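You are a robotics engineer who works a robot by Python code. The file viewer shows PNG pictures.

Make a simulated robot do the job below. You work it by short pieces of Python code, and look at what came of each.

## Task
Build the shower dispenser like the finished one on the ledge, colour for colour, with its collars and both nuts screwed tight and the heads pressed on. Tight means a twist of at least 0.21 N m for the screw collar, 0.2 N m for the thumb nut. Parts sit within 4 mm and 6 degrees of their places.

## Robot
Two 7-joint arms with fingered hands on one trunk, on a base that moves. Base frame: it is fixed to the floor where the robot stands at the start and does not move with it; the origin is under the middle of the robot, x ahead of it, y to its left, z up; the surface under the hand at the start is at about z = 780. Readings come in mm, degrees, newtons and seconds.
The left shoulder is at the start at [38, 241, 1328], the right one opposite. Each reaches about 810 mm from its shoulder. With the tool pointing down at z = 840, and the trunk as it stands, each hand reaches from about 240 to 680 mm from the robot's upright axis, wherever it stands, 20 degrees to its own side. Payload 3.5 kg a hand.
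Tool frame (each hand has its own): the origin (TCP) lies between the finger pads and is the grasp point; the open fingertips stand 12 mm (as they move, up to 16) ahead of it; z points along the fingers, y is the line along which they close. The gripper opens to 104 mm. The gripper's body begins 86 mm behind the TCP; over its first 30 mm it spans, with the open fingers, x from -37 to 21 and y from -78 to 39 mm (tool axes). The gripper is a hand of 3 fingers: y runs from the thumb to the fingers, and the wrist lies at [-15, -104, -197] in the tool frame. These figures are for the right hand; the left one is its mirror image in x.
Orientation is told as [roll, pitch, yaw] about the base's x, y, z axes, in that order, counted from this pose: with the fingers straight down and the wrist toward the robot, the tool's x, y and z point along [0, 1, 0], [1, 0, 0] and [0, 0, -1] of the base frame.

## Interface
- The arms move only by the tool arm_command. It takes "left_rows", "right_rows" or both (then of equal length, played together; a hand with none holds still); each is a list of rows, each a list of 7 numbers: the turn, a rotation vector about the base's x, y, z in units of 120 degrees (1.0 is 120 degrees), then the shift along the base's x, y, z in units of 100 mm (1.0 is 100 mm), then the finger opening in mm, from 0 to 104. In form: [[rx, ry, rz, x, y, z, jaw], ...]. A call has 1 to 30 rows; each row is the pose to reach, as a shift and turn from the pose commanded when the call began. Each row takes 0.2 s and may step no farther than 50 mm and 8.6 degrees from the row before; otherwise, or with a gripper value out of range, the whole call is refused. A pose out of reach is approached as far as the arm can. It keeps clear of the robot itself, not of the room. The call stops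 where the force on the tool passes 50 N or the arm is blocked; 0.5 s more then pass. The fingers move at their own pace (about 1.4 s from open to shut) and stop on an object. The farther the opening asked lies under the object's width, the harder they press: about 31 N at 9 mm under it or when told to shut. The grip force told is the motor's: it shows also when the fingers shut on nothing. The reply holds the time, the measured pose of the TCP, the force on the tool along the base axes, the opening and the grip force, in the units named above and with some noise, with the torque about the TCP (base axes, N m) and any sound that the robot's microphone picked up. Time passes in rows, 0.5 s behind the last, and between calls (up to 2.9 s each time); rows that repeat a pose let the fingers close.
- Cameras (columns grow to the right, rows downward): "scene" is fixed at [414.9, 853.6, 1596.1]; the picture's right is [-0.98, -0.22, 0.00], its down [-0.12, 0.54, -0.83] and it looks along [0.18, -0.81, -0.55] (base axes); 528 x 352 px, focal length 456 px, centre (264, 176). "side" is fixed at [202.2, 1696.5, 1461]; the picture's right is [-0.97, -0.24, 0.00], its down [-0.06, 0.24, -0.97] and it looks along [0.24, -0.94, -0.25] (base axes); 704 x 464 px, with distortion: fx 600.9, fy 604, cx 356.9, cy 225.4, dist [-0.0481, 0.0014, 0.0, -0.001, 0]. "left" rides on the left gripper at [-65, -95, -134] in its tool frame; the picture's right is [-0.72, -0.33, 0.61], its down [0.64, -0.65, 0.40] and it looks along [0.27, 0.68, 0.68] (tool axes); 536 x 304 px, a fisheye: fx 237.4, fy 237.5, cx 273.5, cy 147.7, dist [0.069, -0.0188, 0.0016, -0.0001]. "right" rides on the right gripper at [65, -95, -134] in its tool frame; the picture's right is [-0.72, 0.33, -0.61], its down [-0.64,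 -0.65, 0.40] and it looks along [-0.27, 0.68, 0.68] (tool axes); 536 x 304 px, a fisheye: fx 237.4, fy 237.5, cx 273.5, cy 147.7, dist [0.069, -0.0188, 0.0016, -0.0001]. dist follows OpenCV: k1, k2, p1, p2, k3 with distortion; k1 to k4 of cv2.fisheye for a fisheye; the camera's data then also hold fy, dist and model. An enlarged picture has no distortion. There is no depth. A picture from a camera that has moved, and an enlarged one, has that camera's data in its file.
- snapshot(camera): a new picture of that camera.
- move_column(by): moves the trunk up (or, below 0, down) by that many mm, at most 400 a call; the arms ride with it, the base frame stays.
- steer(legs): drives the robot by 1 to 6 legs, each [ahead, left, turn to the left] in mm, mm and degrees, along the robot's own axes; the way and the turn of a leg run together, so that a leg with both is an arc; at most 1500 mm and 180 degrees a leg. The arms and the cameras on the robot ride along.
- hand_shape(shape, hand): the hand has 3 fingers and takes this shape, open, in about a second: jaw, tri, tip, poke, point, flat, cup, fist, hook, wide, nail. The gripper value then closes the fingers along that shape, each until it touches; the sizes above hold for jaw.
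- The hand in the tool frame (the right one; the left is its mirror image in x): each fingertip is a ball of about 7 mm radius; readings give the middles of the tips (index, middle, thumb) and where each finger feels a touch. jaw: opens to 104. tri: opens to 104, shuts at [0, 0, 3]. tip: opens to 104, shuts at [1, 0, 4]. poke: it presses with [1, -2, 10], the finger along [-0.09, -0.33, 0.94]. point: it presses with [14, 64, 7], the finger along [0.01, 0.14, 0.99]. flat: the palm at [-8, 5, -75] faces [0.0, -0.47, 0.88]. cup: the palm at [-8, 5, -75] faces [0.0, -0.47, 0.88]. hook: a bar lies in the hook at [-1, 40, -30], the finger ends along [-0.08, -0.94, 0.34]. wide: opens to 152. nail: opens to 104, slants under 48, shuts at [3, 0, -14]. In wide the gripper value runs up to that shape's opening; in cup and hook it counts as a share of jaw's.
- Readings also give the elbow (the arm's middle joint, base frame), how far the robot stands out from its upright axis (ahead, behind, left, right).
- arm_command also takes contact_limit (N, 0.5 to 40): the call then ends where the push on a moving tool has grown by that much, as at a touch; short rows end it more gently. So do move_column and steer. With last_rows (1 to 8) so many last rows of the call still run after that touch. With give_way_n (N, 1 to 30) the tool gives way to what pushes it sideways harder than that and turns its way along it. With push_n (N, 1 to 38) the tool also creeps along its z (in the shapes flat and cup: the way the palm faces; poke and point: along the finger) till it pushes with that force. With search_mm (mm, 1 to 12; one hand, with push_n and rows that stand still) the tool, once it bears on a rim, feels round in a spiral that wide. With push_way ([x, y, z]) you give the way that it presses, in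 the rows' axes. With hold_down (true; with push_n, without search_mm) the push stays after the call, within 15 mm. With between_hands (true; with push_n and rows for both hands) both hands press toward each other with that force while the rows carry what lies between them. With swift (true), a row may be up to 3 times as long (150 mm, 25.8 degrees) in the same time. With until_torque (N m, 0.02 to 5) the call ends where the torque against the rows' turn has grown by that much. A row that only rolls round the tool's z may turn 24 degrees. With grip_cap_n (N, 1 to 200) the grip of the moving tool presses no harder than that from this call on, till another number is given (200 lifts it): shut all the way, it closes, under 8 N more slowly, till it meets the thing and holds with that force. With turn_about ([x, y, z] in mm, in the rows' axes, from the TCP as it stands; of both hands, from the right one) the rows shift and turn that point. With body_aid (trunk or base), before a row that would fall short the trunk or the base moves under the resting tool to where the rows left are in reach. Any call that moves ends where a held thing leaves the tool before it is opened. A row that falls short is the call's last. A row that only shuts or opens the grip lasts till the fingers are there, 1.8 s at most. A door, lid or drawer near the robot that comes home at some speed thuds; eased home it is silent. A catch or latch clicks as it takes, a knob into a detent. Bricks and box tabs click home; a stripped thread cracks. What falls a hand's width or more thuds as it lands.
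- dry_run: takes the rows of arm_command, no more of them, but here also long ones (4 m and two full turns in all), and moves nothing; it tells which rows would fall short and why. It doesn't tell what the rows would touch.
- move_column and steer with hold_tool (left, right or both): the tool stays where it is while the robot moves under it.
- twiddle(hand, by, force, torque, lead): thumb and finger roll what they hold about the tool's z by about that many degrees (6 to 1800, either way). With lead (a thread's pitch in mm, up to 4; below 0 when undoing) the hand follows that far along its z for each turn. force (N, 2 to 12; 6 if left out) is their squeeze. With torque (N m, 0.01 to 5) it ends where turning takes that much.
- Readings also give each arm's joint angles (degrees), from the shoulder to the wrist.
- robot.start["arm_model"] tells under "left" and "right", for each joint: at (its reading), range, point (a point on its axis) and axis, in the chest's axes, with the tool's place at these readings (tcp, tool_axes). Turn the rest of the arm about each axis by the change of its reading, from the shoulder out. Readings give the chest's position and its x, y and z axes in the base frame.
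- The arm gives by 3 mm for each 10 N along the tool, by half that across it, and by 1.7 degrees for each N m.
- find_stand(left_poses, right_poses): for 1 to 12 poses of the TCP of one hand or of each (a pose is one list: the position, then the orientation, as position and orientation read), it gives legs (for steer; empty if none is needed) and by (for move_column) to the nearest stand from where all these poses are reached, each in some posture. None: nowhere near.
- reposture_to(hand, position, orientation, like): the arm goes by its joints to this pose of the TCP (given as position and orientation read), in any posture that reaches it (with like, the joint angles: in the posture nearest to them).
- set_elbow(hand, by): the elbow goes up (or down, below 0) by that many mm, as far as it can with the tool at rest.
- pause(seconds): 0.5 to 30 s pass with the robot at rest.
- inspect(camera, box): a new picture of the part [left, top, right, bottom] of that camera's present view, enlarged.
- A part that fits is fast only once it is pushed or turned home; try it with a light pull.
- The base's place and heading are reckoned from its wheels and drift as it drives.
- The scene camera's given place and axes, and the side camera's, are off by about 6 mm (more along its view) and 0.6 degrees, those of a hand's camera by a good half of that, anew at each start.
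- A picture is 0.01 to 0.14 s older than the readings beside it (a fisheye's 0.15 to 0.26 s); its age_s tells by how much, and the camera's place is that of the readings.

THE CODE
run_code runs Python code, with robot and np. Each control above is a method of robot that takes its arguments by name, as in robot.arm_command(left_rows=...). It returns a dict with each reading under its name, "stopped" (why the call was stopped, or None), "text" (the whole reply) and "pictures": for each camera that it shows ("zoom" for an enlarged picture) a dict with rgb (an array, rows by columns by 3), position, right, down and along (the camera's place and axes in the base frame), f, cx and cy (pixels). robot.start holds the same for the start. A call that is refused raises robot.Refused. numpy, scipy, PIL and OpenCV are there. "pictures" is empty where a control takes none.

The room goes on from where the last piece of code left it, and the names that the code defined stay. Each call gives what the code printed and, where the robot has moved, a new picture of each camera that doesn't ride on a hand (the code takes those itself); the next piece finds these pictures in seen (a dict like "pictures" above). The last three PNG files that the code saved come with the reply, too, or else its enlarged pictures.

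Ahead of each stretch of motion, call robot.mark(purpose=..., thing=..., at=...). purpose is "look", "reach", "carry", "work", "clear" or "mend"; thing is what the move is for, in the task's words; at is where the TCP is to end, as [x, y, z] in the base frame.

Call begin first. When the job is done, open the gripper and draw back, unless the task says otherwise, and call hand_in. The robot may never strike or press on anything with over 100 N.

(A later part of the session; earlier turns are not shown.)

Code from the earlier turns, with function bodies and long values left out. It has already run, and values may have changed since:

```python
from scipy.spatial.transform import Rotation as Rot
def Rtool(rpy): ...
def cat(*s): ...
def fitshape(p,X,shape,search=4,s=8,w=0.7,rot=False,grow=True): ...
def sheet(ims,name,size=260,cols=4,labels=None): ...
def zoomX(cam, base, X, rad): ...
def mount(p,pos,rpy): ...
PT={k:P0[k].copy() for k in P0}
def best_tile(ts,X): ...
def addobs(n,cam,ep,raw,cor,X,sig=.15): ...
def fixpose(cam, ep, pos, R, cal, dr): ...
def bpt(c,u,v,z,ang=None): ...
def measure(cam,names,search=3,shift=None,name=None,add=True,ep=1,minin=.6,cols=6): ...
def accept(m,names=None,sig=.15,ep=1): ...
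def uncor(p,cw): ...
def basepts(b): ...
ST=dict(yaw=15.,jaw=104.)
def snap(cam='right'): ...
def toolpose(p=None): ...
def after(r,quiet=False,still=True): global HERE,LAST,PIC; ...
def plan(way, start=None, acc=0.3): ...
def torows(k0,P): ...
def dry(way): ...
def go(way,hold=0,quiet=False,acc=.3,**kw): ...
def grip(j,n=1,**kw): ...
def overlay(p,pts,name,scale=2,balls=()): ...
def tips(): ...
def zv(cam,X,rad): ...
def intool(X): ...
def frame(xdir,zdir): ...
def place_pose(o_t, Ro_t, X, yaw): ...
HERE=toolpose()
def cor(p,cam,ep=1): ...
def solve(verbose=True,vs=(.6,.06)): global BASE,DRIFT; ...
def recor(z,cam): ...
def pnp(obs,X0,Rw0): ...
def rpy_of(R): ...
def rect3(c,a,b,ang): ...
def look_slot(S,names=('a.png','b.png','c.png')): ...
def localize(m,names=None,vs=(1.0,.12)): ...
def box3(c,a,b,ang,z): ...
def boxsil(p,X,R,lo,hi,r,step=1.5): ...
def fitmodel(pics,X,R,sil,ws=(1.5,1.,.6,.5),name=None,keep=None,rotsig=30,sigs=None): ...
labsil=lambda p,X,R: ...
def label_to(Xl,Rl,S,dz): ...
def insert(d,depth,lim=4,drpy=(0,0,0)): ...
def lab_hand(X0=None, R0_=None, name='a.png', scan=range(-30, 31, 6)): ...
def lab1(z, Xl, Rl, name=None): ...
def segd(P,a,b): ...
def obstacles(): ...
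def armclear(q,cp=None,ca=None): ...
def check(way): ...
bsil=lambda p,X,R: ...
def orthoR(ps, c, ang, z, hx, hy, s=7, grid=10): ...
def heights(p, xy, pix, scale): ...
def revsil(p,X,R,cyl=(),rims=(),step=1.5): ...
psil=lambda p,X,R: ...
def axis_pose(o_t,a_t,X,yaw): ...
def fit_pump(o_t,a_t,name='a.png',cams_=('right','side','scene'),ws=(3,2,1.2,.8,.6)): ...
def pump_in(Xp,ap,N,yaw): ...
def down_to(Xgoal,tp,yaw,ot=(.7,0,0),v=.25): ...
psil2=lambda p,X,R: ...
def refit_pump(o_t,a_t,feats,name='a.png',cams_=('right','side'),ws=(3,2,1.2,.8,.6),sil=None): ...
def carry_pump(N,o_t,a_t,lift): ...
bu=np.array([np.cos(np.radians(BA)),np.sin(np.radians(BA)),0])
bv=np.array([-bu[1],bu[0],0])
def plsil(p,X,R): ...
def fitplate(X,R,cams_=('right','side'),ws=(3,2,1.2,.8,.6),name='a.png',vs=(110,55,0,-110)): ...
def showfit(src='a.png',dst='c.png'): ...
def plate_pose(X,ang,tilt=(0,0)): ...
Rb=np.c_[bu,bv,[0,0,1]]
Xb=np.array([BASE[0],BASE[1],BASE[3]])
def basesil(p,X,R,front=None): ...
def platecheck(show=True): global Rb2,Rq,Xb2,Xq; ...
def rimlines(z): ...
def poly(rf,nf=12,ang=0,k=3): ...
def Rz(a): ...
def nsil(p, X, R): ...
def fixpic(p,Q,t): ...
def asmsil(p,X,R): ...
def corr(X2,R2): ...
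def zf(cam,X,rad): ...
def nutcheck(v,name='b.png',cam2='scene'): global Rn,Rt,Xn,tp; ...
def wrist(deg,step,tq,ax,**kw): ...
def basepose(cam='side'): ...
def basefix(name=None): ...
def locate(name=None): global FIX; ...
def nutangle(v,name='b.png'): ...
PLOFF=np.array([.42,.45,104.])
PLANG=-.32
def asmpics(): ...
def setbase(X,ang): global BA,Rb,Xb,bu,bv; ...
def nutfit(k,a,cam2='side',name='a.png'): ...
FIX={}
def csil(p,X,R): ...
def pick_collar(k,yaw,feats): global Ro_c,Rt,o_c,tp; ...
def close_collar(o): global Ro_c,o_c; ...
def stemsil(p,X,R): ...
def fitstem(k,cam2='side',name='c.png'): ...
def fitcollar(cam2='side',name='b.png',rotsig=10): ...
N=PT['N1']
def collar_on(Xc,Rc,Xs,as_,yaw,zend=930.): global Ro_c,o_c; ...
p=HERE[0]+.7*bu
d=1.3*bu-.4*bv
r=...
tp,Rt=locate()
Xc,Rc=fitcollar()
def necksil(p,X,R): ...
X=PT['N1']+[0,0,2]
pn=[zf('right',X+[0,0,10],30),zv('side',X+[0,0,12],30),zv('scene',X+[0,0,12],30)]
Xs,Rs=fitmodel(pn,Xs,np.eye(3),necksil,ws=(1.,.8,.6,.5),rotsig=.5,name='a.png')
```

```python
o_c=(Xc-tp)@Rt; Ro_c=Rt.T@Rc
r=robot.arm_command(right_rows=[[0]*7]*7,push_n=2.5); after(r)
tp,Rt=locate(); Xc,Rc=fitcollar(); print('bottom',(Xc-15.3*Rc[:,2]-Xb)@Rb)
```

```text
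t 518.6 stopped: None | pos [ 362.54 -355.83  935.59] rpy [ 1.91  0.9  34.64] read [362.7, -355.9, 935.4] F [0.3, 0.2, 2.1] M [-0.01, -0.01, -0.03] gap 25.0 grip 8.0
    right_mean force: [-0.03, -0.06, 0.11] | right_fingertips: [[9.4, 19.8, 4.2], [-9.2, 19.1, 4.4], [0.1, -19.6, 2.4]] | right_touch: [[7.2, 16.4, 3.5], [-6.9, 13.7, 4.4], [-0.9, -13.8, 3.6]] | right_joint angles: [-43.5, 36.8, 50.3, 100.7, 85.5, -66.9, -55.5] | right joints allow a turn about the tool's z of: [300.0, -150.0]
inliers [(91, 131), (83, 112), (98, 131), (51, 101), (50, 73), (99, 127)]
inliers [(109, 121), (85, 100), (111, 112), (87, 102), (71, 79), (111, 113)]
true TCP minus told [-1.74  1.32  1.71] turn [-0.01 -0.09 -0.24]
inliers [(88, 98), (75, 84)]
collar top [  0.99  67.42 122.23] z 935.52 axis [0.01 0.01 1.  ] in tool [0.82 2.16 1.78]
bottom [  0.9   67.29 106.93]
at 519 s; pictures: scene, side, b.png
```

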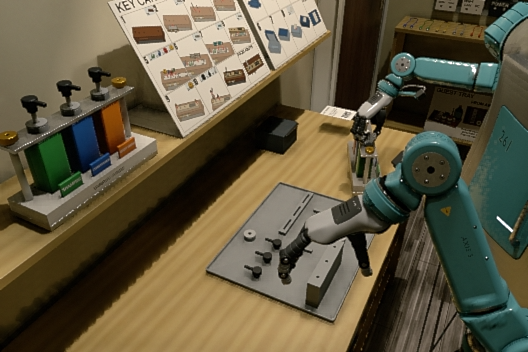

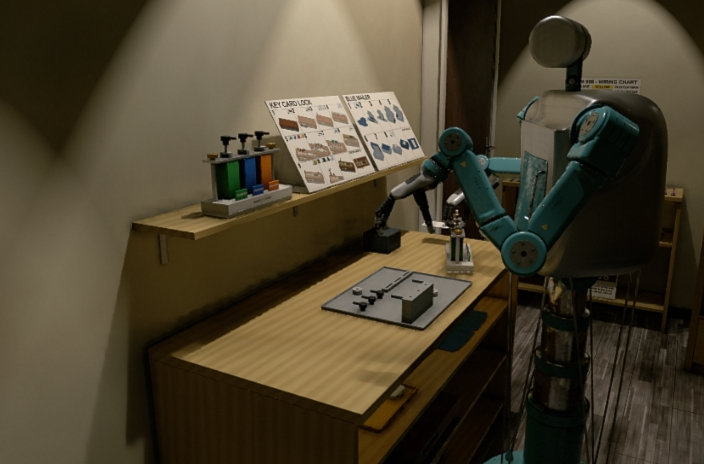

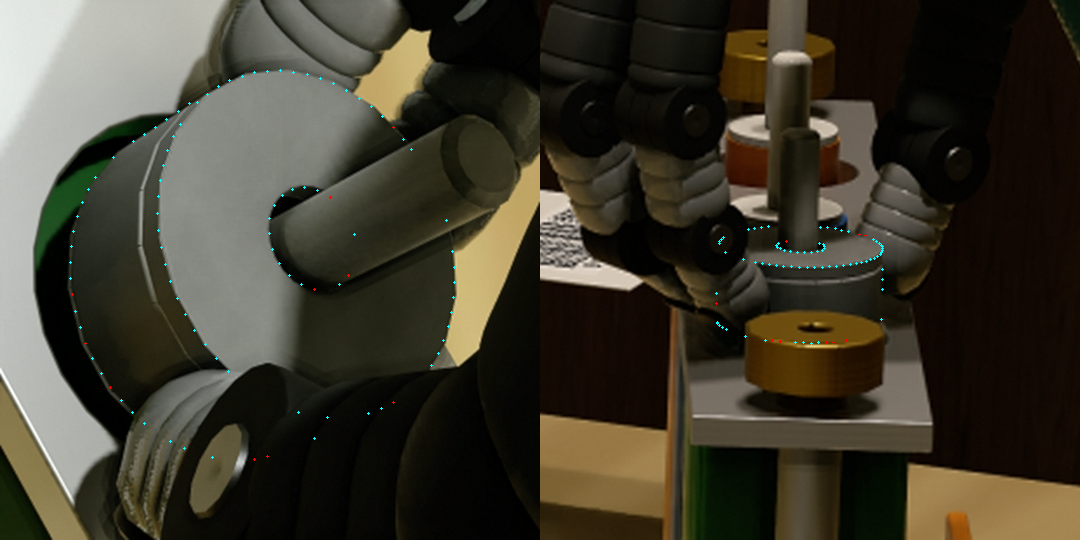

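```python
robot.mark(purpose='work',thing='screw collar',at=[float(N[0]),float(N[1]),932.5])
def hole(k): return Xb+Rb@(PLOFF+Rz(PLANG)@np.array([0,{'N1':68,'N2':0,'N3':-68}[k],0]))
def turn(yend,step=8.,tq=.1,about=None,shift=(0,0,0),**kw):
    y0=HERE[1][2]; deg=y0-yend; n=int(np.ceil(abs(deg)/step)); s=np.array(shift,float)/100
    rows=[[0,0,-deg*(i+1)/n/120,*(s*(i+1)/n),0] for i in range(n)]
    if about is not None: kw['turn_about']=[float(x) for x in about]
    r=robot.arm_command(right_rows=rows,until_torque=tq,**kw); after(r,quiet=True)
    print('turned %.0f'%(y0-HERE[1][2]),'F',r['right_force'],'Mz',r['right_moment'][2],'z',r['right_position'][2],'grip',r['right_gripper_force'],'tips',r['right_fingertips'],r['stopped']); return r
o_c=(Xc-tp)@Rt; Ro_c=Rt.T@Rc
d=hole('N1')-Xc; d[2]=0; print(d)
r=turn(-52,about=Xc-tp,shift=d*.7,push_n=2)
tp,Rt=locate(); Xc,Rc=fitcollar()
```

```text
[-0.31  1.    0.  ]
turned 86 F [0.5, -1.1, 2.2] Mz 0.04 z 935.7 grip 7.6 tips [[9.7, 20.0, 4.3], [-8.8, 17.6, 3.5], [0.1, -19.6, 2.4]] None
inliers [(19, 79), (6, 49), (60, 143), (19, 49), (9, 32), (50, 119)]
inliers [(31, 42), (21, 23), (83, 106), (28, 33), (13, 15), (66, 79)]
true TCP minus told [-0.05  3.88  2.03] turn [-0.    0.02  0.01]
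inliers [(90, 98), (78, 87)]
collar top [  2.4   69.95 122.08] z 935.37 axis [0.03 0.01 1.  ] in tool [1.31 1.82 1.33]
at 521 s; pictures: scene, side, b.png
```

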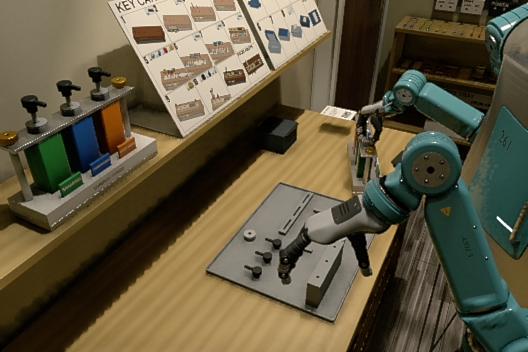

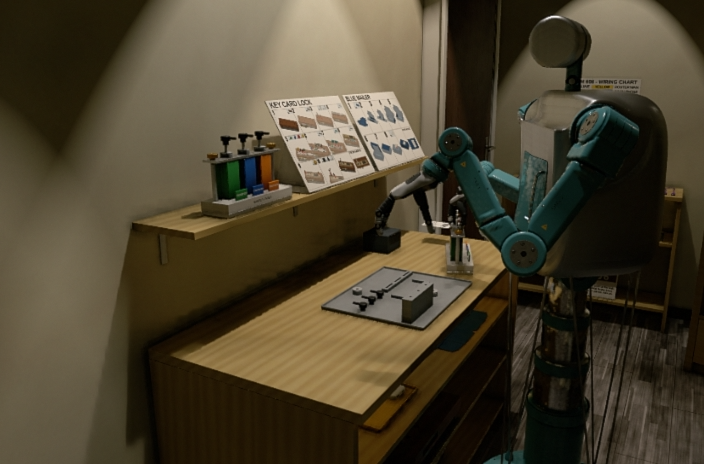

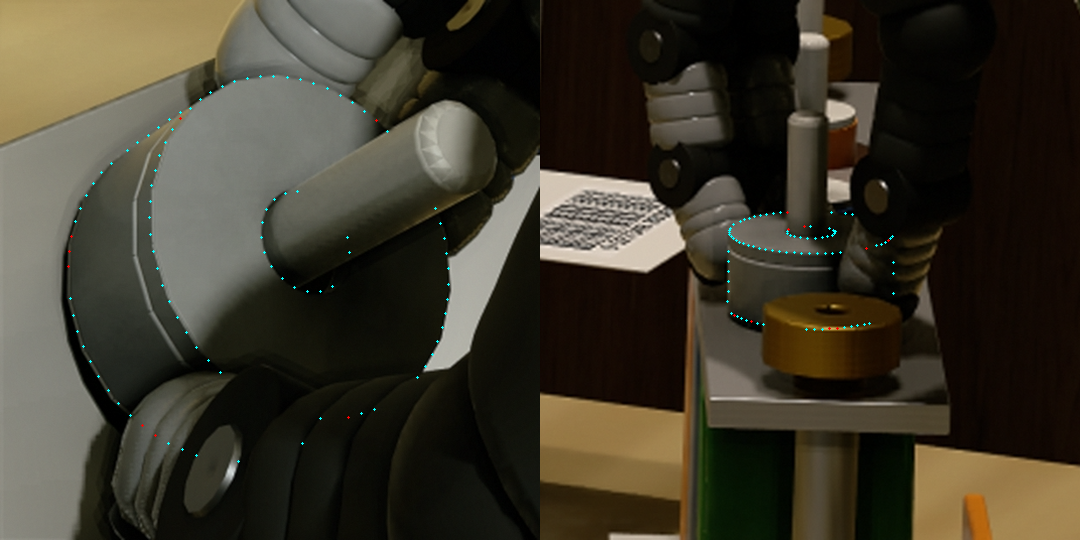

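```python
def back(k,yaw,ztop,jaw=38):
    global tp,Rt,Xc,Rc,o_c,Ro_c
    H=hole(k); p=np.array([H[0],H[1],ztop])-Rtool([0,0,yaw])@np.array([.9,1.,2.0])+OFF.get((k,yaw),0)
    k0,P=plan([dict(p=p,rpy=[0,0,yaw],jaw=jaw,v=1.)],acc=.6); P[:,6]=jaw
    r=robot.arm_command(right_rows=[[0,0,0,0,0,0,jaw]]+torows(k0,np.vstack([P,P[-1:]]))); ST['jaw']=jaw; ST['yaw']=yaw; after(r,quiet=True)
    tp,Rt=locate(); OFF[(k,yaw)]=HERE[0]-tp if (k,yaw) not in OFF else (OFF[(k,yaw)]+HERE[0]-tp)/2
    o_c=(np.array([H[0],H[1],ztop])-tp)@Rt; Ro_c=Rt.T; Xc,Rc=fitcollar(CAM2[k],rotsig=2); o_c=(Xc-tp)@Rt
def close(cap=8,target=(.9,1.,2.0)):
    d=Rt@(o_c-np.array(target)); d*=np.abs(d)>.4; assert np.linalg.norm(d)<4.5
    r=robot.arm_command(right_rows=[[0,0,0,*(d/100),0]]*2,grip_cap_n=cap); ST['jaw']=0.; after(r,quiet=True); print('closed F',r['right_force'],'grip',r['right_gripper_force'],r['right_fingertips']); return d
OFF={('N1',50):np.array([1.,-1.3,-1.2])}; CAM2={'N1':'side','N2':'scene','N3':'scene'}
back('N1',50,935.3)
```

```text
inliers [(84, 143), (54, 89), (61, 122), (78, 95), (42, 63), (75, 125)]
inliers [(105, 116), (66, 86), (83, 90), (88, 90), (61, 61), (95, 107)]
true TCP minus told [-1.87 -0.07  0.17] turn [-0.01 -0.   -1.31]
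inliers [(100, 109), (91, 99)]
collar top [ -0.11  68.33 121.38] z 934.67 axis [0.   0.01 1.  ] in tool [ 0.91 -0.48  2.15]
at 526 s; pictures: scene, side, b.png
```

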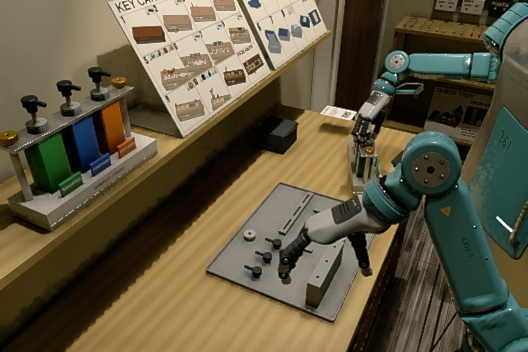

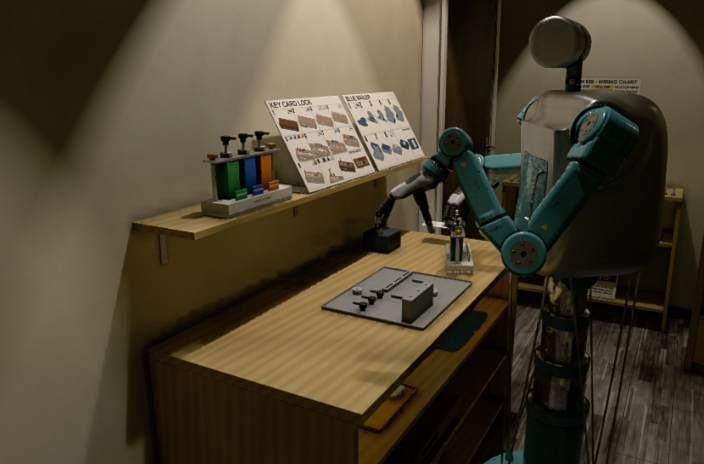

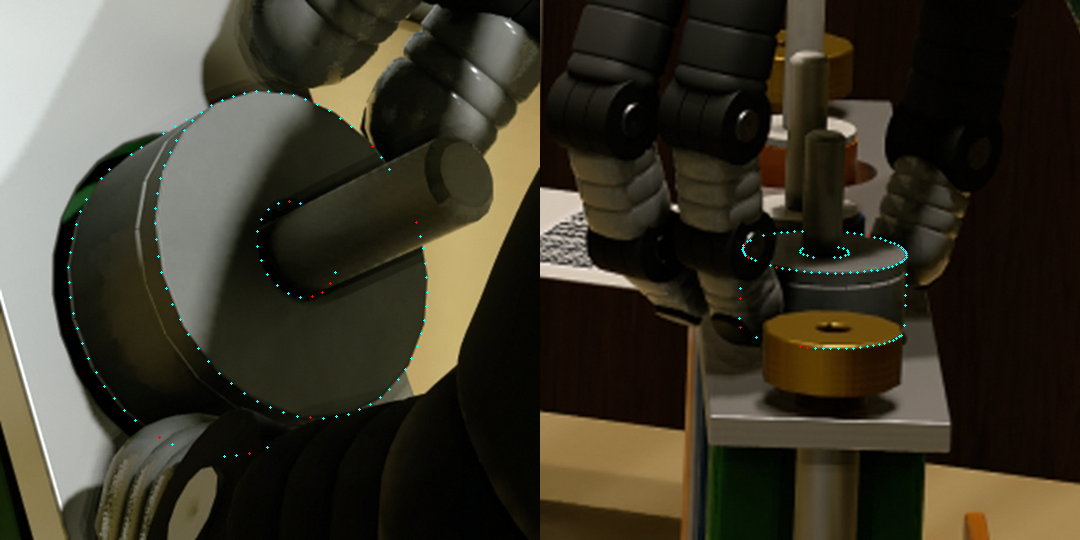

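```python
def stroke(k,yend=-55,drift=(-1.3,-.8),cap=8,tq=.1):
    H=hole(k); g=np.array([1.,1.2,2.]); e=(H-(tp+Rt@g)); e[2]=0
    e*=min(1,2.5/max(np.linalg.norm(e),1e-6))
    r=robot.arm_command(right_rows=[[0,0,0,*(e*(np.linalg.norm(e)>.8)/100),0]]*2,grip_cap_n=cap); ST['jaw']=0.; after(r,quiet=True); print('closed F',r['right_force'],'grip',r['right_gripper_force'],'corr',e)
    return turn(yend,tq=tq,about=Rt@g,shift=drift[0]*bu+drift[1]*bv,push_n=1.5)
r=stroke('N1'); tp,Rt=locate(); o_c=np.array([1.,1.2,1.5]); Xc,Rc=fitcollar(name='a.png')
if not r['stopped']: back('N1',50,933.8)
```

```text
closed F [-0.5, 0.6, 0.9] grip 6.2 corr [-0.16 -1.09  0.  ]
turned 104 F [0.7, 0.0, 2.0] Mz 0.06 z 936.0 grip 8.1 tips [[8.9, 18.2, 5.6], [-8.9, 17.3, 4.0], [-0.3, -20.9, 2.9]] None
inliers [(34, 92), (8, 52), (89, 134), (23, 53), (9, 31), (77, 108)]
inliers [(43, 56), (16, 29), (104, 118), (31, 41), (12, 21), (92, 98)]
true TCP minus told [0.33 1.83 0.41] turn [-0.  0.  0.]
inliers [(80, 99), (67, 78)]
collar top [  1.51  70.   120.97] z 934.26 axis [0.02 0.01 1.  ] in tool [ 2.29 -0.31  1.22]
inliers [(55, 133), (24, 89), (50, 122), (32, 98), (5, 60), (48, 120)]
inliers [(63, 76), (29, 41), (54, 63), (38, 60), (30, 36), (58, 68)]
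true TCP minus told [ 1.49  1.86 -0.96] turn [ 0.    0.   -0.01]
inliers [(89, 103), (56, 73)]
collar top [ -0.6   66.89 120.09] z 933.38 axis [0.02 0.01 1.  ] in tool [ 1.77 -1.57  0.75]
at 534 s; pictures: scene, side, a.png, b.png
```

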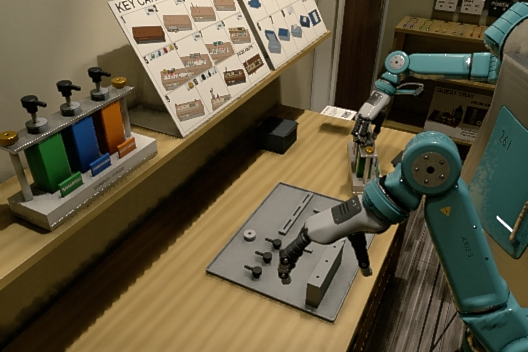

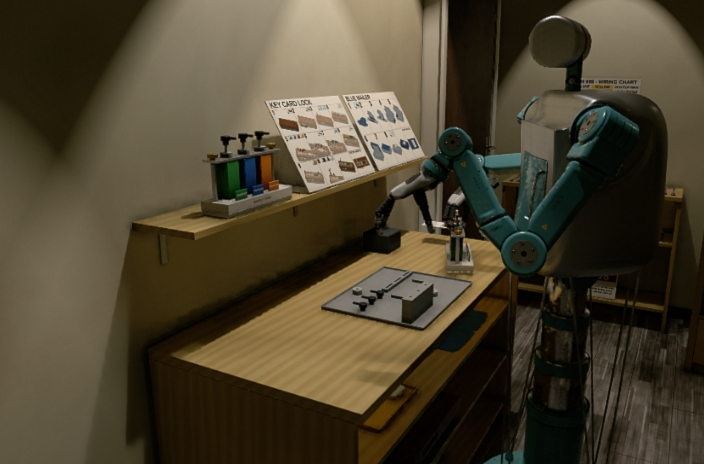

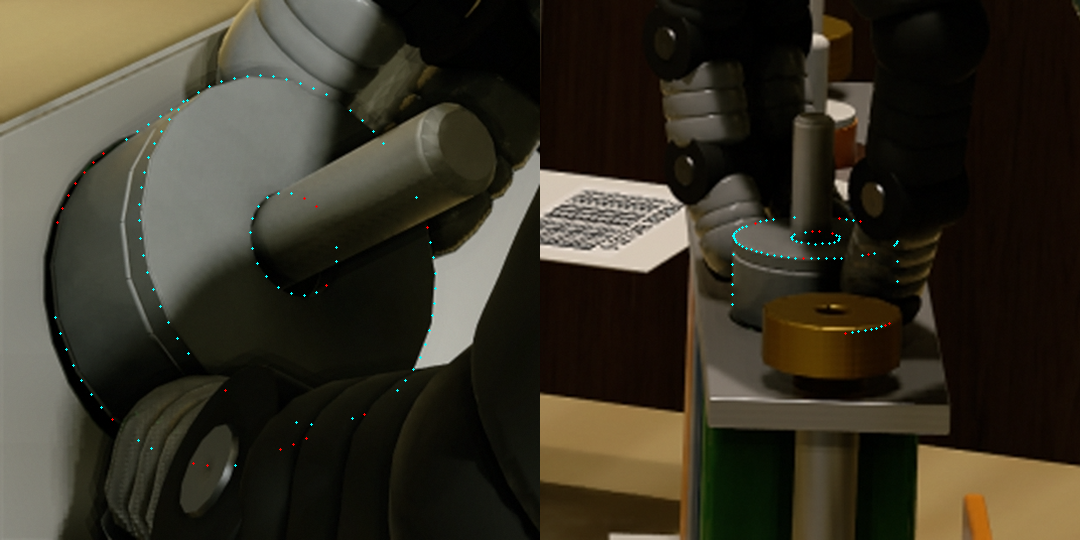

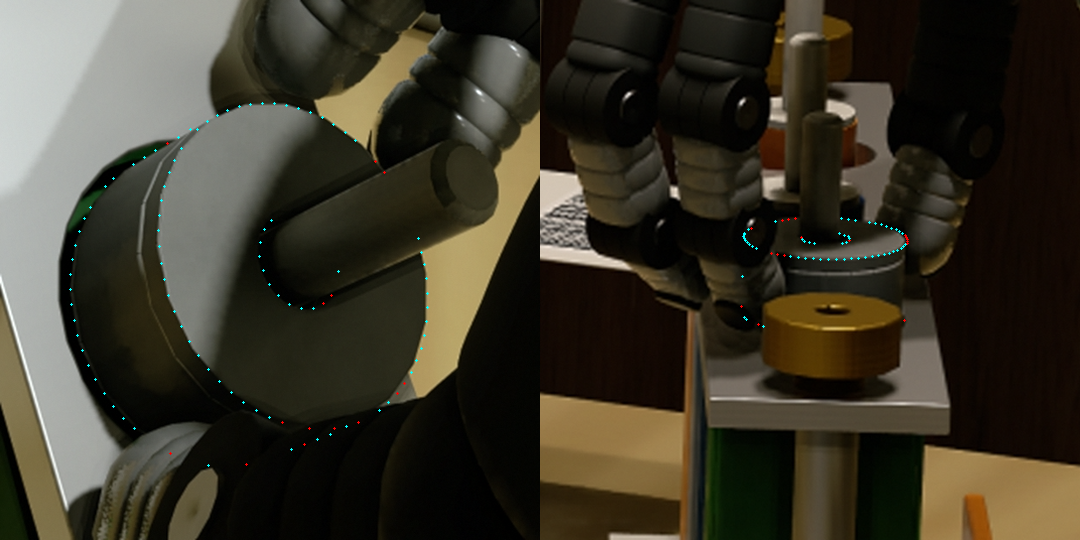

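```python
import io,contextlib
def quietfit(*a,**k):
    s=io.StringIO()
    with contextlib.redirect_stdout(s): X,R=fitmodel(*a,**k)
    v=np.array(eval(s.getvalue().split('inliers')[1])); return X,R,v
def locate(name=None,yaws=(0,-1.3,1.3)):
    global FIX
    ps=asmpics(); best=None
    for dy in yaws:
        Q=Rz(dy); X2,R2,v=quietfit(ps,HERE[0]+Q@(Xb-HERE[0]),Q@Rb,asmsil,ws=(3.5,2.5,1.5,1.,.6,.5),rotsig=.06)
        if best is None or v[:,0].sum()>best[2][:,0].sum(): best=(X2,R2,v)
    X2,R2,v=quietfit(ps,best[0],best[1],asmsil,ws=(.8,.5),rotsig=.06,name=name)
    FIX={'right':corr(X2,R2)}
    Q,t=FIX['right']; tp=Q@HERE[0]+t; print('locate',v.sum(0),'true TCP minus told',tp-HERE[0],'turn',Rot.from_matrix(Q).as_rotvec(degrees=True))
    return tp,Q@HERE[2]
tp,Rt=locate('a.png'); showfit(); o_c=(Xc-tp)@Rt; Xc,Rc=fitcollar(rotsig=2); o_c=(Xc-tp)@Rt
```

```text
locate [516 555] true TCP minus told [0.63 2.58 1.4 ] turn [-0.08 -0.19 -1.78]
inliers [(96, 107), (76, 82)]
collar top [ -0.01  68.19 120.6 ] z 933.89 axis [-0.    0.01  1.  ] in tool [ 1.2  -0.3   2.58]
at 534 s; pictures: c.png, b.png
```

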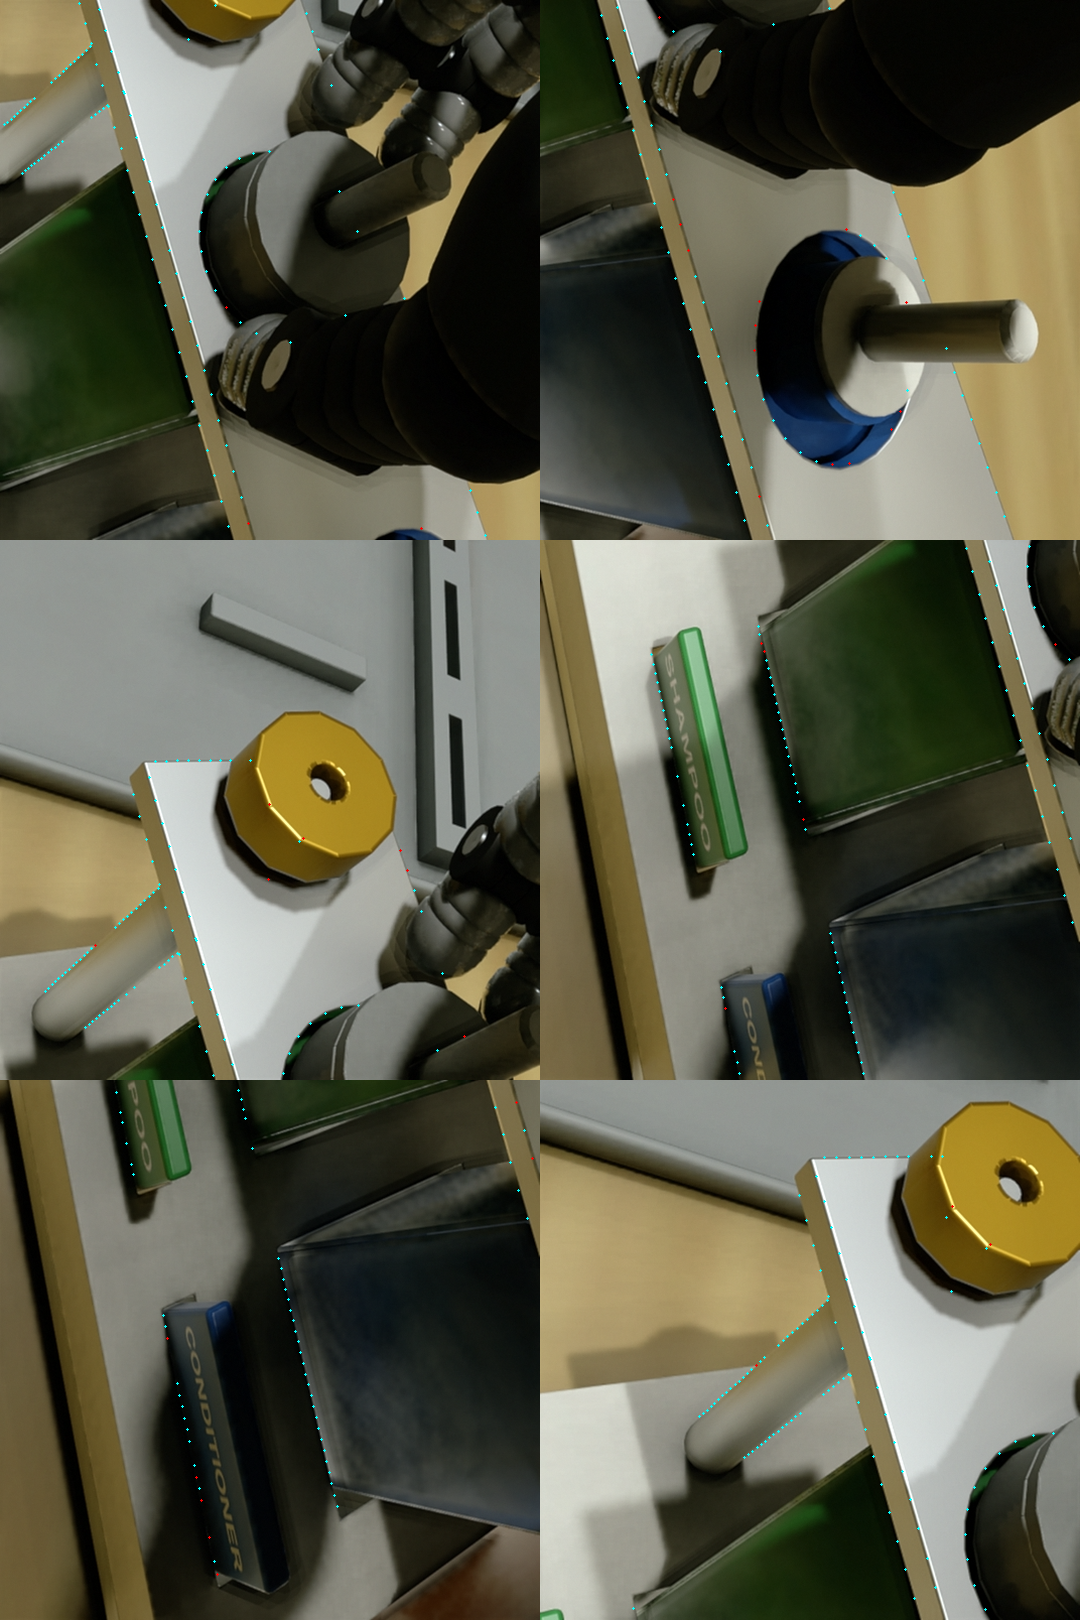

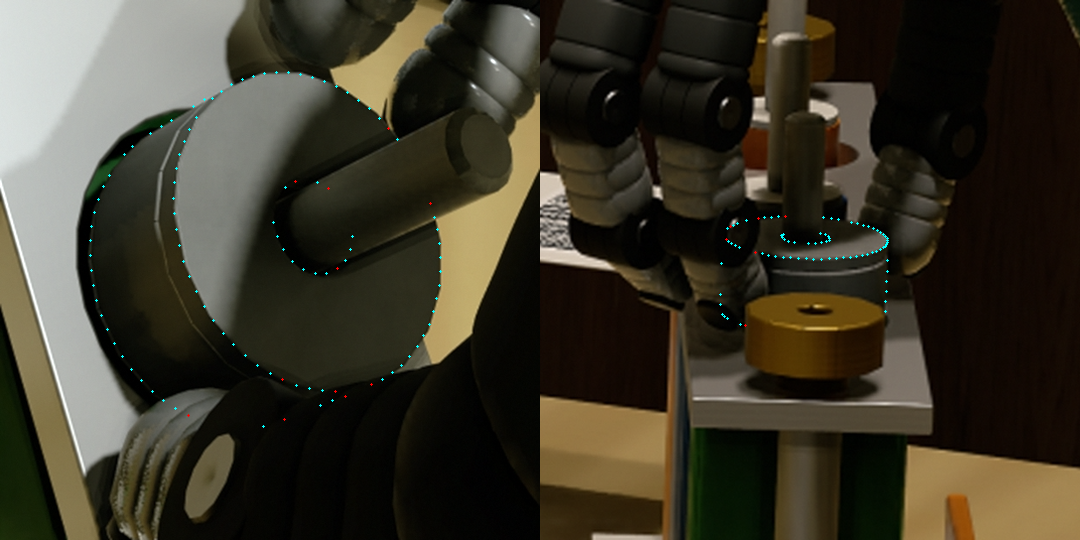

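```python
OFF[('N1',50)]=np.array([.3,-1.3,-.8])
for i in range(3):
    z0=Xc[2]; r=stroke('N1',drift=(-1.8,-2.0))
    if r['stopped']: break
    back('N1',50,max(z0-.8,930.3))
    if z0-Xc[2]<.3: break
```

```text
closed F [-0.3, -0.3, 0.2] grip 6.2 corr [-0.38 -0.62  0.  ]
turned 105 F [-0.3, 0.0, 0.9] Mz 0.01 z 933.3 grip 5.2 tips [[8.6, 21.7, 4.3], [-9.2, 19.0, 4.2], [2.0, -19.7, 3.0]] None
locate [529 582] true TCP minus told [-1.1   2.58  0.91] turn [-0.02 -0.12 -0.49]
inliers [(81, 93), (67, 73)]
collar top [ -0.09  68.05 119.78] z 933.07 axis [-0.01  0.01  1.  ] in tool [ 0.26 -0.79  3.05]
closed F [0.3, 0.3, 0.0] grip 5.8 corr [ 0.12 -1.49  0.  ]
turned 105 F [-0.1, 1.3, 0.9] Mz 0.03 z 934.3 grip 8.1 tips [[8.5, 19.9, 4.0], [-8.2, 18.0, 3.5], [-0.2, -19.5, 3.7]] None
locate [527 576] true TCP minus told [-0.52  0.78  1.53] turn [-0.02 -0.32 -0.35]
inliers [(93, 107), (59, 69)]
collar top [ -0.18  68.32 118.94] z 932.23 axis [0.   0.01 1.  ] in tool [-0.49  2.07  2.71]
closed F [0.1, 0.9, -0.4] grip 4.7 corr [ 2.5  -0.06  0.  ]
turned 105 F [0.5, 0.1, 2.1] Mz 0.06 z 931.7 grip 8.0 tips [[9.4, 18.6, 3.3], [-9.6, 16.5, 2.1], [0.2, -21.5, 3.1]] None
locate [521 567] true TCP minus told [-1.35  2.05  1.29] turn [-0.18  0.08 -1.97]
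inliers [(99, 110), (60, 66)]
collar top [  0.    68.31 118.08] z 931.37 axis [-0.01  0.01  1.  ] in tool [-0.96  0.7   1.8 ]
at 560 s; pictures: scene, side, b.png
```

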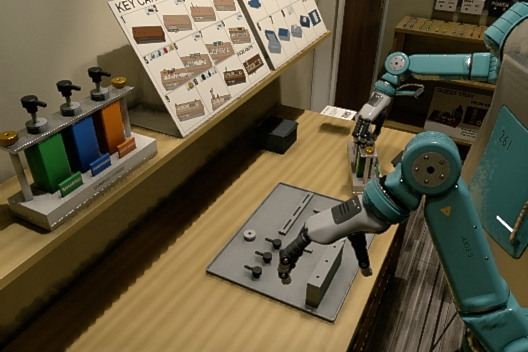

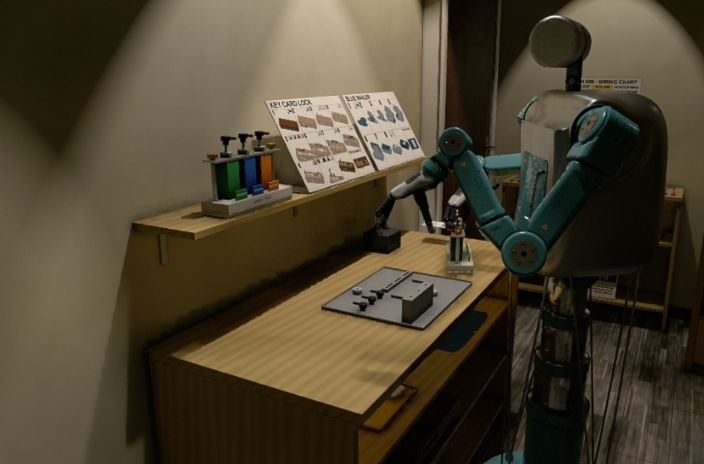

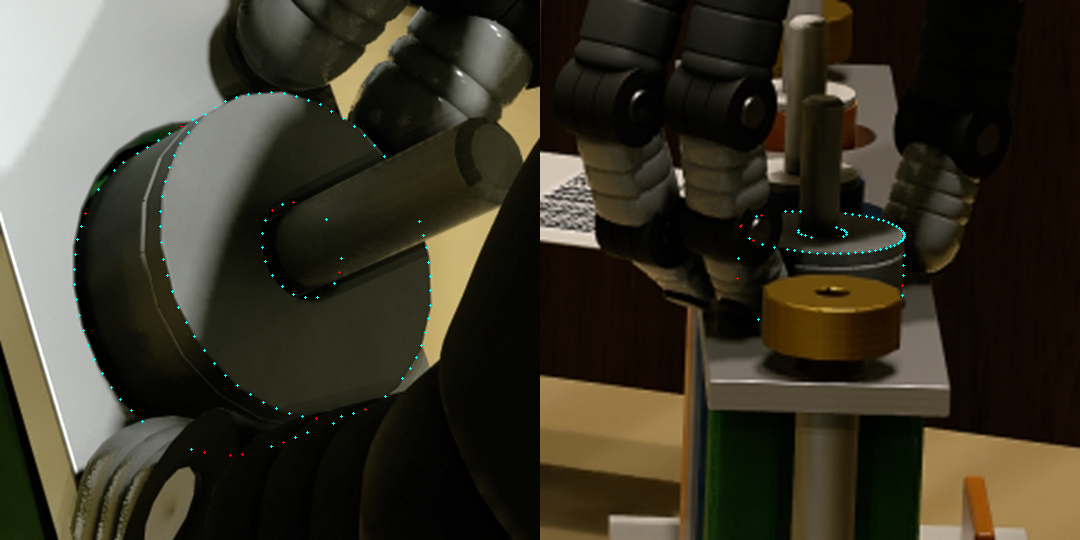

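```python
def stroke(k,yend=-55,drift=(-1.3,-1.5),cap=8,tq=.1,dz=-.8,step=8.,zt=933.2,nclose=2):
    H=hole(k); g=np.array([.8,1.,2.]); e=(H-(tp+Rt@g)); e[2]=0
    e*=min(1,2.5/max(np.linalg.norm(e),1e-6)); e*=(np.linalg.norm(e)>.8); e[2]=np.clip(max(zt,Xc[2]+2)-tp[2],-2,2)
    r=robot.arm_command(right_rows=[[0,0,0,*(e/100),0]]*nclose,grip_cap_n=cap); ST['jaw']=0.; after(r,quiet=True); print('closed F',r['right_force'],'Mz',r['right_moment'][2],'grip',r['right_gripper_force'],'corr',e,r.get('right_touch'))
    if np.linalg.norm(r['right_force'])>6: print('side force'); r['stopped']='side force'; return r
    r=turn(yend,step=step,tq=tq,about=Rt@g,shift=drift[0]*bu+drift[1]*bv+[0,0,dz]); print(r.get('right_touch')); return r
z0=Xc[2]; r=stroke('N1',cap=12,tq=.15)
if not r['stopped']: back('N1',50,931.)
```

```text
closed F [-0.5, 1.4, 1.1] Mz -0.02 grip 2.2 corr [ 1.88 -1.16  0.2 ] [None, [-6.0, 11.8, 3.9], [0.9, -19.3, 5.9]]
turned 105 F [0.3, -1.1, 2.3] Mz 0.0 z 931.6 grip 12.5 tips [[9.0, 18.6, 4.2], [-9.4, 17.2, 3.9], [-0.5, -21.1, 3.2]] None
[[6.6, 15.9, 6.1], [-6.6, 11.7, 3.2], [-0.3, -16.9, 3.9]]
locate [511 557] true TCP minus told [-0.68  1.43  1.67] turn [-0.06 -0.18 -0.64]
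inliers [(85, 97), (66, 68)]
collar top [ -0.01  68.55 117.27] z 930.56 axis [-0.    0.01  1.  ] in tool [1.4  0.42 2.3 ]
at 569 s; pictures: scene, side, b.png
```

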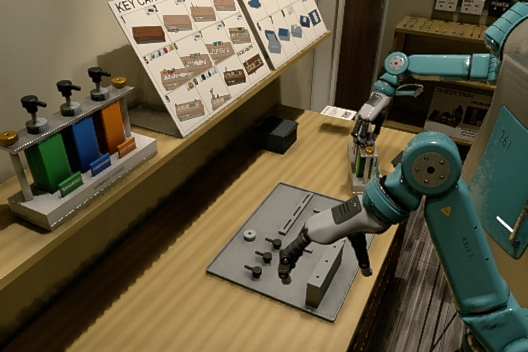

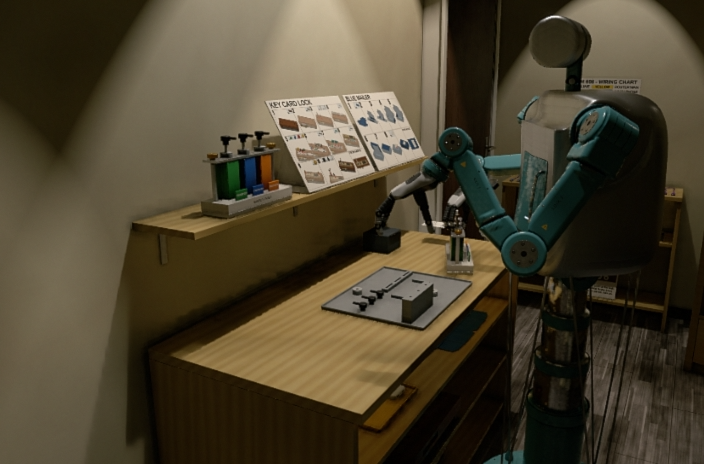

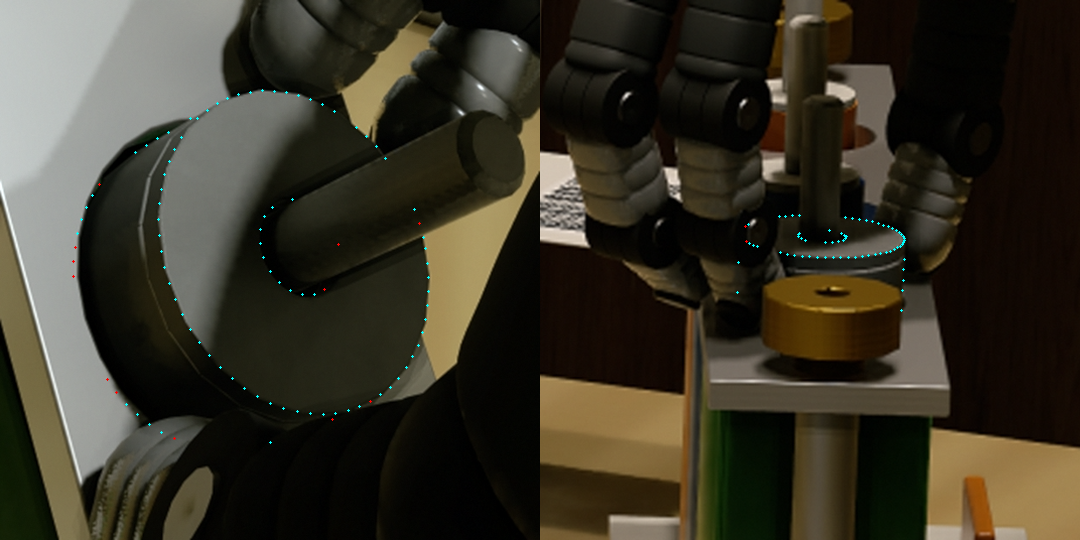

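```python
z0=Xc[2]; r=stroke('N1',cap=22,tq=.27,zt=934.,dz=-.3,nclose=3)
tp,Rt=locate(); o_c=np.array([1.,1.,3.5]); Xc,Rc=fitcollar(rotsig=2)
```

```text
closed F [0.5, 0.8, 0.3] Mz -0.01 grip 13.7 corr [-0.   -0.    1.13] [[7.6, 15.1, 4.2], [-6.0, 12.9, 4.7], [0.6, -16.9, 4.0]]
turned 105 F [-3.5, 0.7, -0.3] Mz 0.03 z 931.5 grip 21.9 tips [[9.8, 18.4, 3.3], [-9.9, 16.1, 3.5], [0.1, -19.8, 3.0]] None
[[7.6, 15.1, 3.9], [-7.0, 11.9, 2.7], [-1.2, -16.0, 2.6]]
locate [264 357] true TCP minus told [-0.52  3.01  1.02] turn [-0.57  0.74  1.64]
inliers [(64, 86), (66, 70)]
collar top [  2.2   68.54 117.26] z 930.55 axis [0.04 0.   1.  ] in tool [1.3  1.13 3.28]
at 573 s; pictures: scene, side, b.png
```

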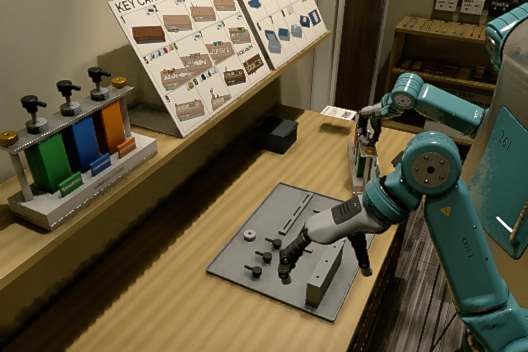

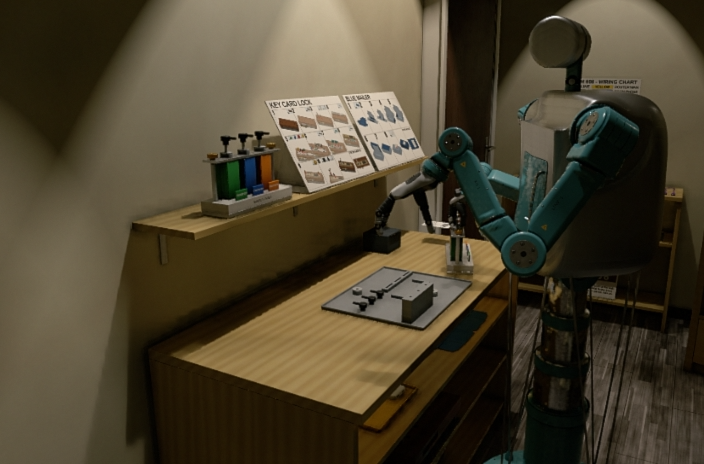

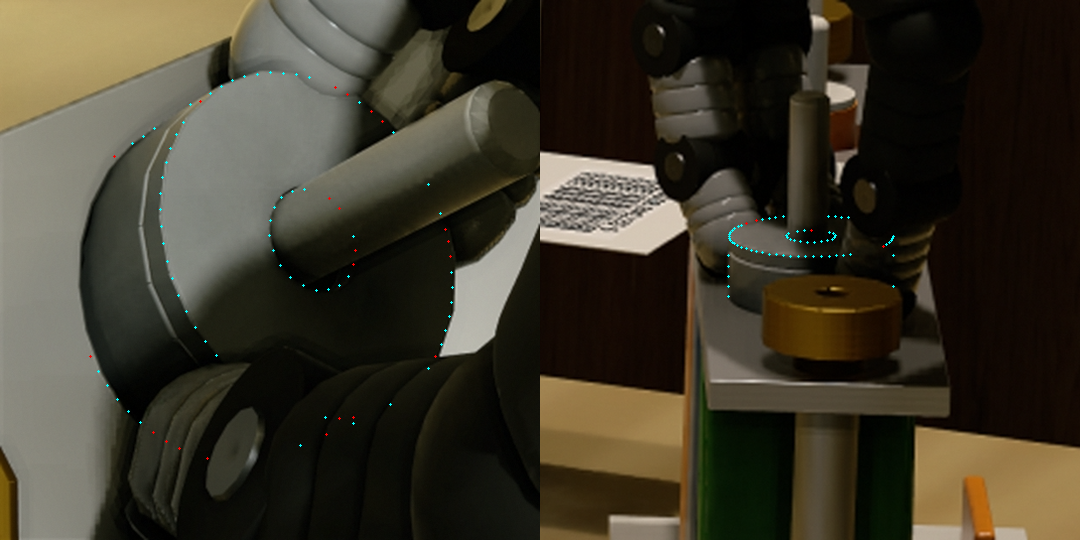

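```python
back('N1',50,931.9)
z0=Xc[2]; r=stroke('N1',cap=26,tq=.27,zt=934.,dz=0,nclose=4,drift=(-3.,-1.2))
tp,Rt=locate(); o_c=np.array([1.,1.,3.5]); Xc,Rc=fitcollar(rotsig=2,name='a.png')
```

```text
locate [509 554] true TCP minus told [-0.36  1.25  0.25] turn [-0.01 -0.19 -0.92]
inliers [(60, 81), (35, 47)]
collar top [ -1.21  68.65 118.9 ] z 932.19 axis [-0.06 -0.05  1.  ] in tool [2.46 0.   0.53]
closed F [0.3, 0.2, 0.4] Mz 0.0 grip 18.2 corr [0.   0.   1.46] [[8.0, 16.0, 3.8], [-5.1, 15.1, 3.8], [0.9, -14.1, 3.4]]
turned 53 F [-0.6, -1.3, 0.7] Mz 0.27 z 931.5 grip 26.2 tips [[10.2, 18.7, 3.9], [-9.8, 16.9, 3.1], [-4.2, -18.1, 1.7]] stopped in row 8 (right hand): the torque grew by the amount asked; the commanded pose is now the measured one
[[8.3, 15.2, 3.4], [-7.1, 12.8, 4.0], [-1.1, -13.5, 2.1]]
locate [622 706] true TCP minus told [ 0.05  2.42 -0.82] turn [ 0.22 -0.1  -0.27]
inliers [(89, 102), (25, 31)]
collar top [  1.34  67.11 114.88] z 928.17 axis [-0.01  0.01  1.  ] in tool [0.68 2.48 4.26]
at 581 s; pictures: scene, side, b.png, a.png
```

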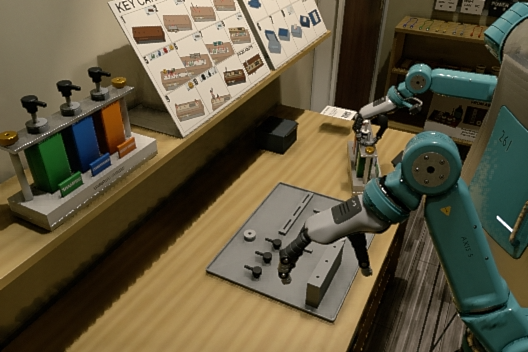

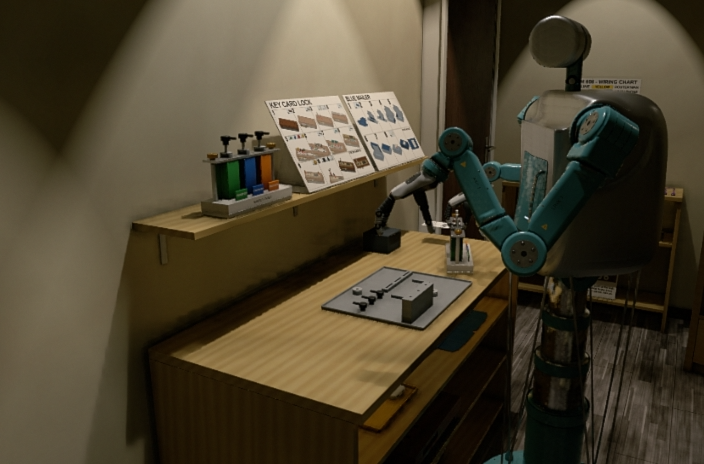

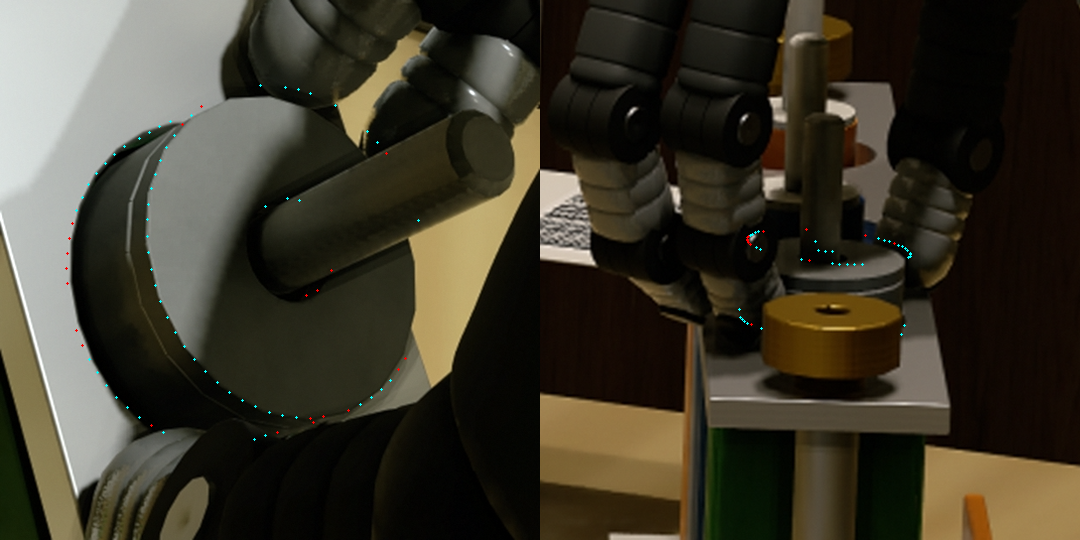

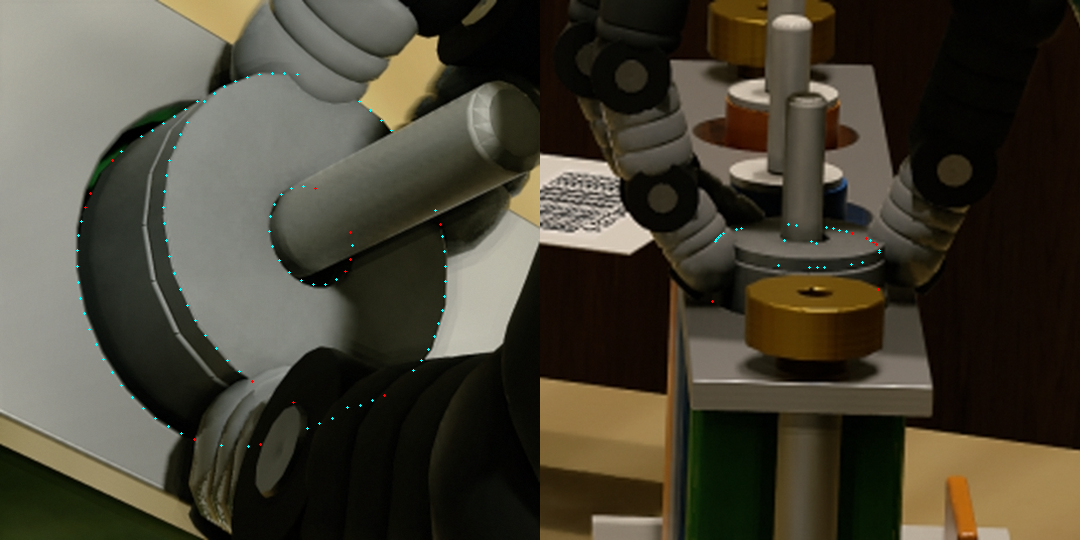

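```python
robot.mark(purpose='clear',thing='screw collar',at=[float(N[0]),float(N[1]),980.])
grip(40,1)
c=PT['cB']
way=[dict(d=[0,0,46],rpy=[0,0,0],v=.5,r=10),dict(p=[385,-210,975],yaw=10,r=60),dict(p=[c[0]-3,c[1]-15,900],yaw=15,r=40),dict(p=[c[0],c[1],826],yaw=15,v=.6)]
if check(way):
    robot.mark(purpose='reach',thing='screw collar',at=[float(c[0]),float(c[1]),800.5])
    go(way,hold=2)
    FIX={}
    m=measure('right',['cB','cA','d1','d2','d3'],search=3,name='b.png'); tp,Rt=localize(m,['cB','cA'])
    pn=[zv('side',PT['N1']+[0,0,5],30),zv('scene',PT['N1']+[0,0,5],30)]; X=hole('N1'); X[2]=929.7
    Xc,Rc=fitmodel(pn,X,np.eye(3),lambda p,X,R: revsil(p,X,R,[(-11,-4,16.1)],[(0,15.95,'all')]),ws=(2,1.2,.8,.6,.5),rotsig=2,name='a.png'); print((Xc-Xb)@Rb,Xc[2],Rc[:,2])
```

```text
t 582.4 stopped: None | pos [ 360.45 -355.17  932.04] rpy [ 0.07 -0.04 -3.51] read [360.2, -355.0, 931.6] F [1.2, -0.2, 1.3] M [0.02, -0.04, -0.01] gap 40.1 grip 0.1
    right_mean force: [0.07, -0.47, -0.25] | right_fingertips: [[9.6, 28.0, 4.9], [-8.3, 26.0, 2.7], [-2.1, -28.9, 3.4]] | right_joint angles: [-46.8, 25.8, 48.4, 117.3, 52.9, -53.4, -6.2] | right joints allow a turn about the tool's z of: [270.0, -190.0]
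13 rows; arm clearance 154, lowest elbow 1057; every row is in reach
t 585.5 stopped: None | pos [408.92 -62.47 826.69] rpy [ 0.19 -0.03 14.71] read [407.8, -62.2, 825.6] F [0.5, -0.1, 0.5] M [0.02, 0.02, 0.01] gap 40.1 grip 0.0
    right_mean force: [0.15, -0.11, 0.04] | right_fingertips: [[9.0, 27.4, 4.6], [-9.3, 27.0, 4.5], [0.4, -27.0, 3.0]] | right_joint angles: [-21.8, 15.4, -2.0, 115.1, 6.9, -52.8, 10.7] | right joints allow a turn about the tool's z of: [20.0, -270.0]
right cB 0.70 g-0.04 a0.0 [0.28 0.42 0.  ]
right cA 0.90 g0.06 a0.0 [1.51 0.77 0.  ]
right d1 0.56 g0.23 a0.0 [-0.1   0.11  0.  ]
right d2 0.58 g-0.00 a0.0 [-0.43  0.22  0.  ]
right d3 0.50 g-0.25 a-0.0 [-0.39  0.11  0.  ]
true TCP minus told [ 0.06 -0.53 -0.52] turn [-0.02  0.05 -0.04] res 0.01704447902923789
inliers [(14, 21), (65, 68)]
[  0.38  69.44 117.33] 930.6154945434871 [-0. -0.  1.]
at 586 s; pictures: scene, side, b.png, a.png
```

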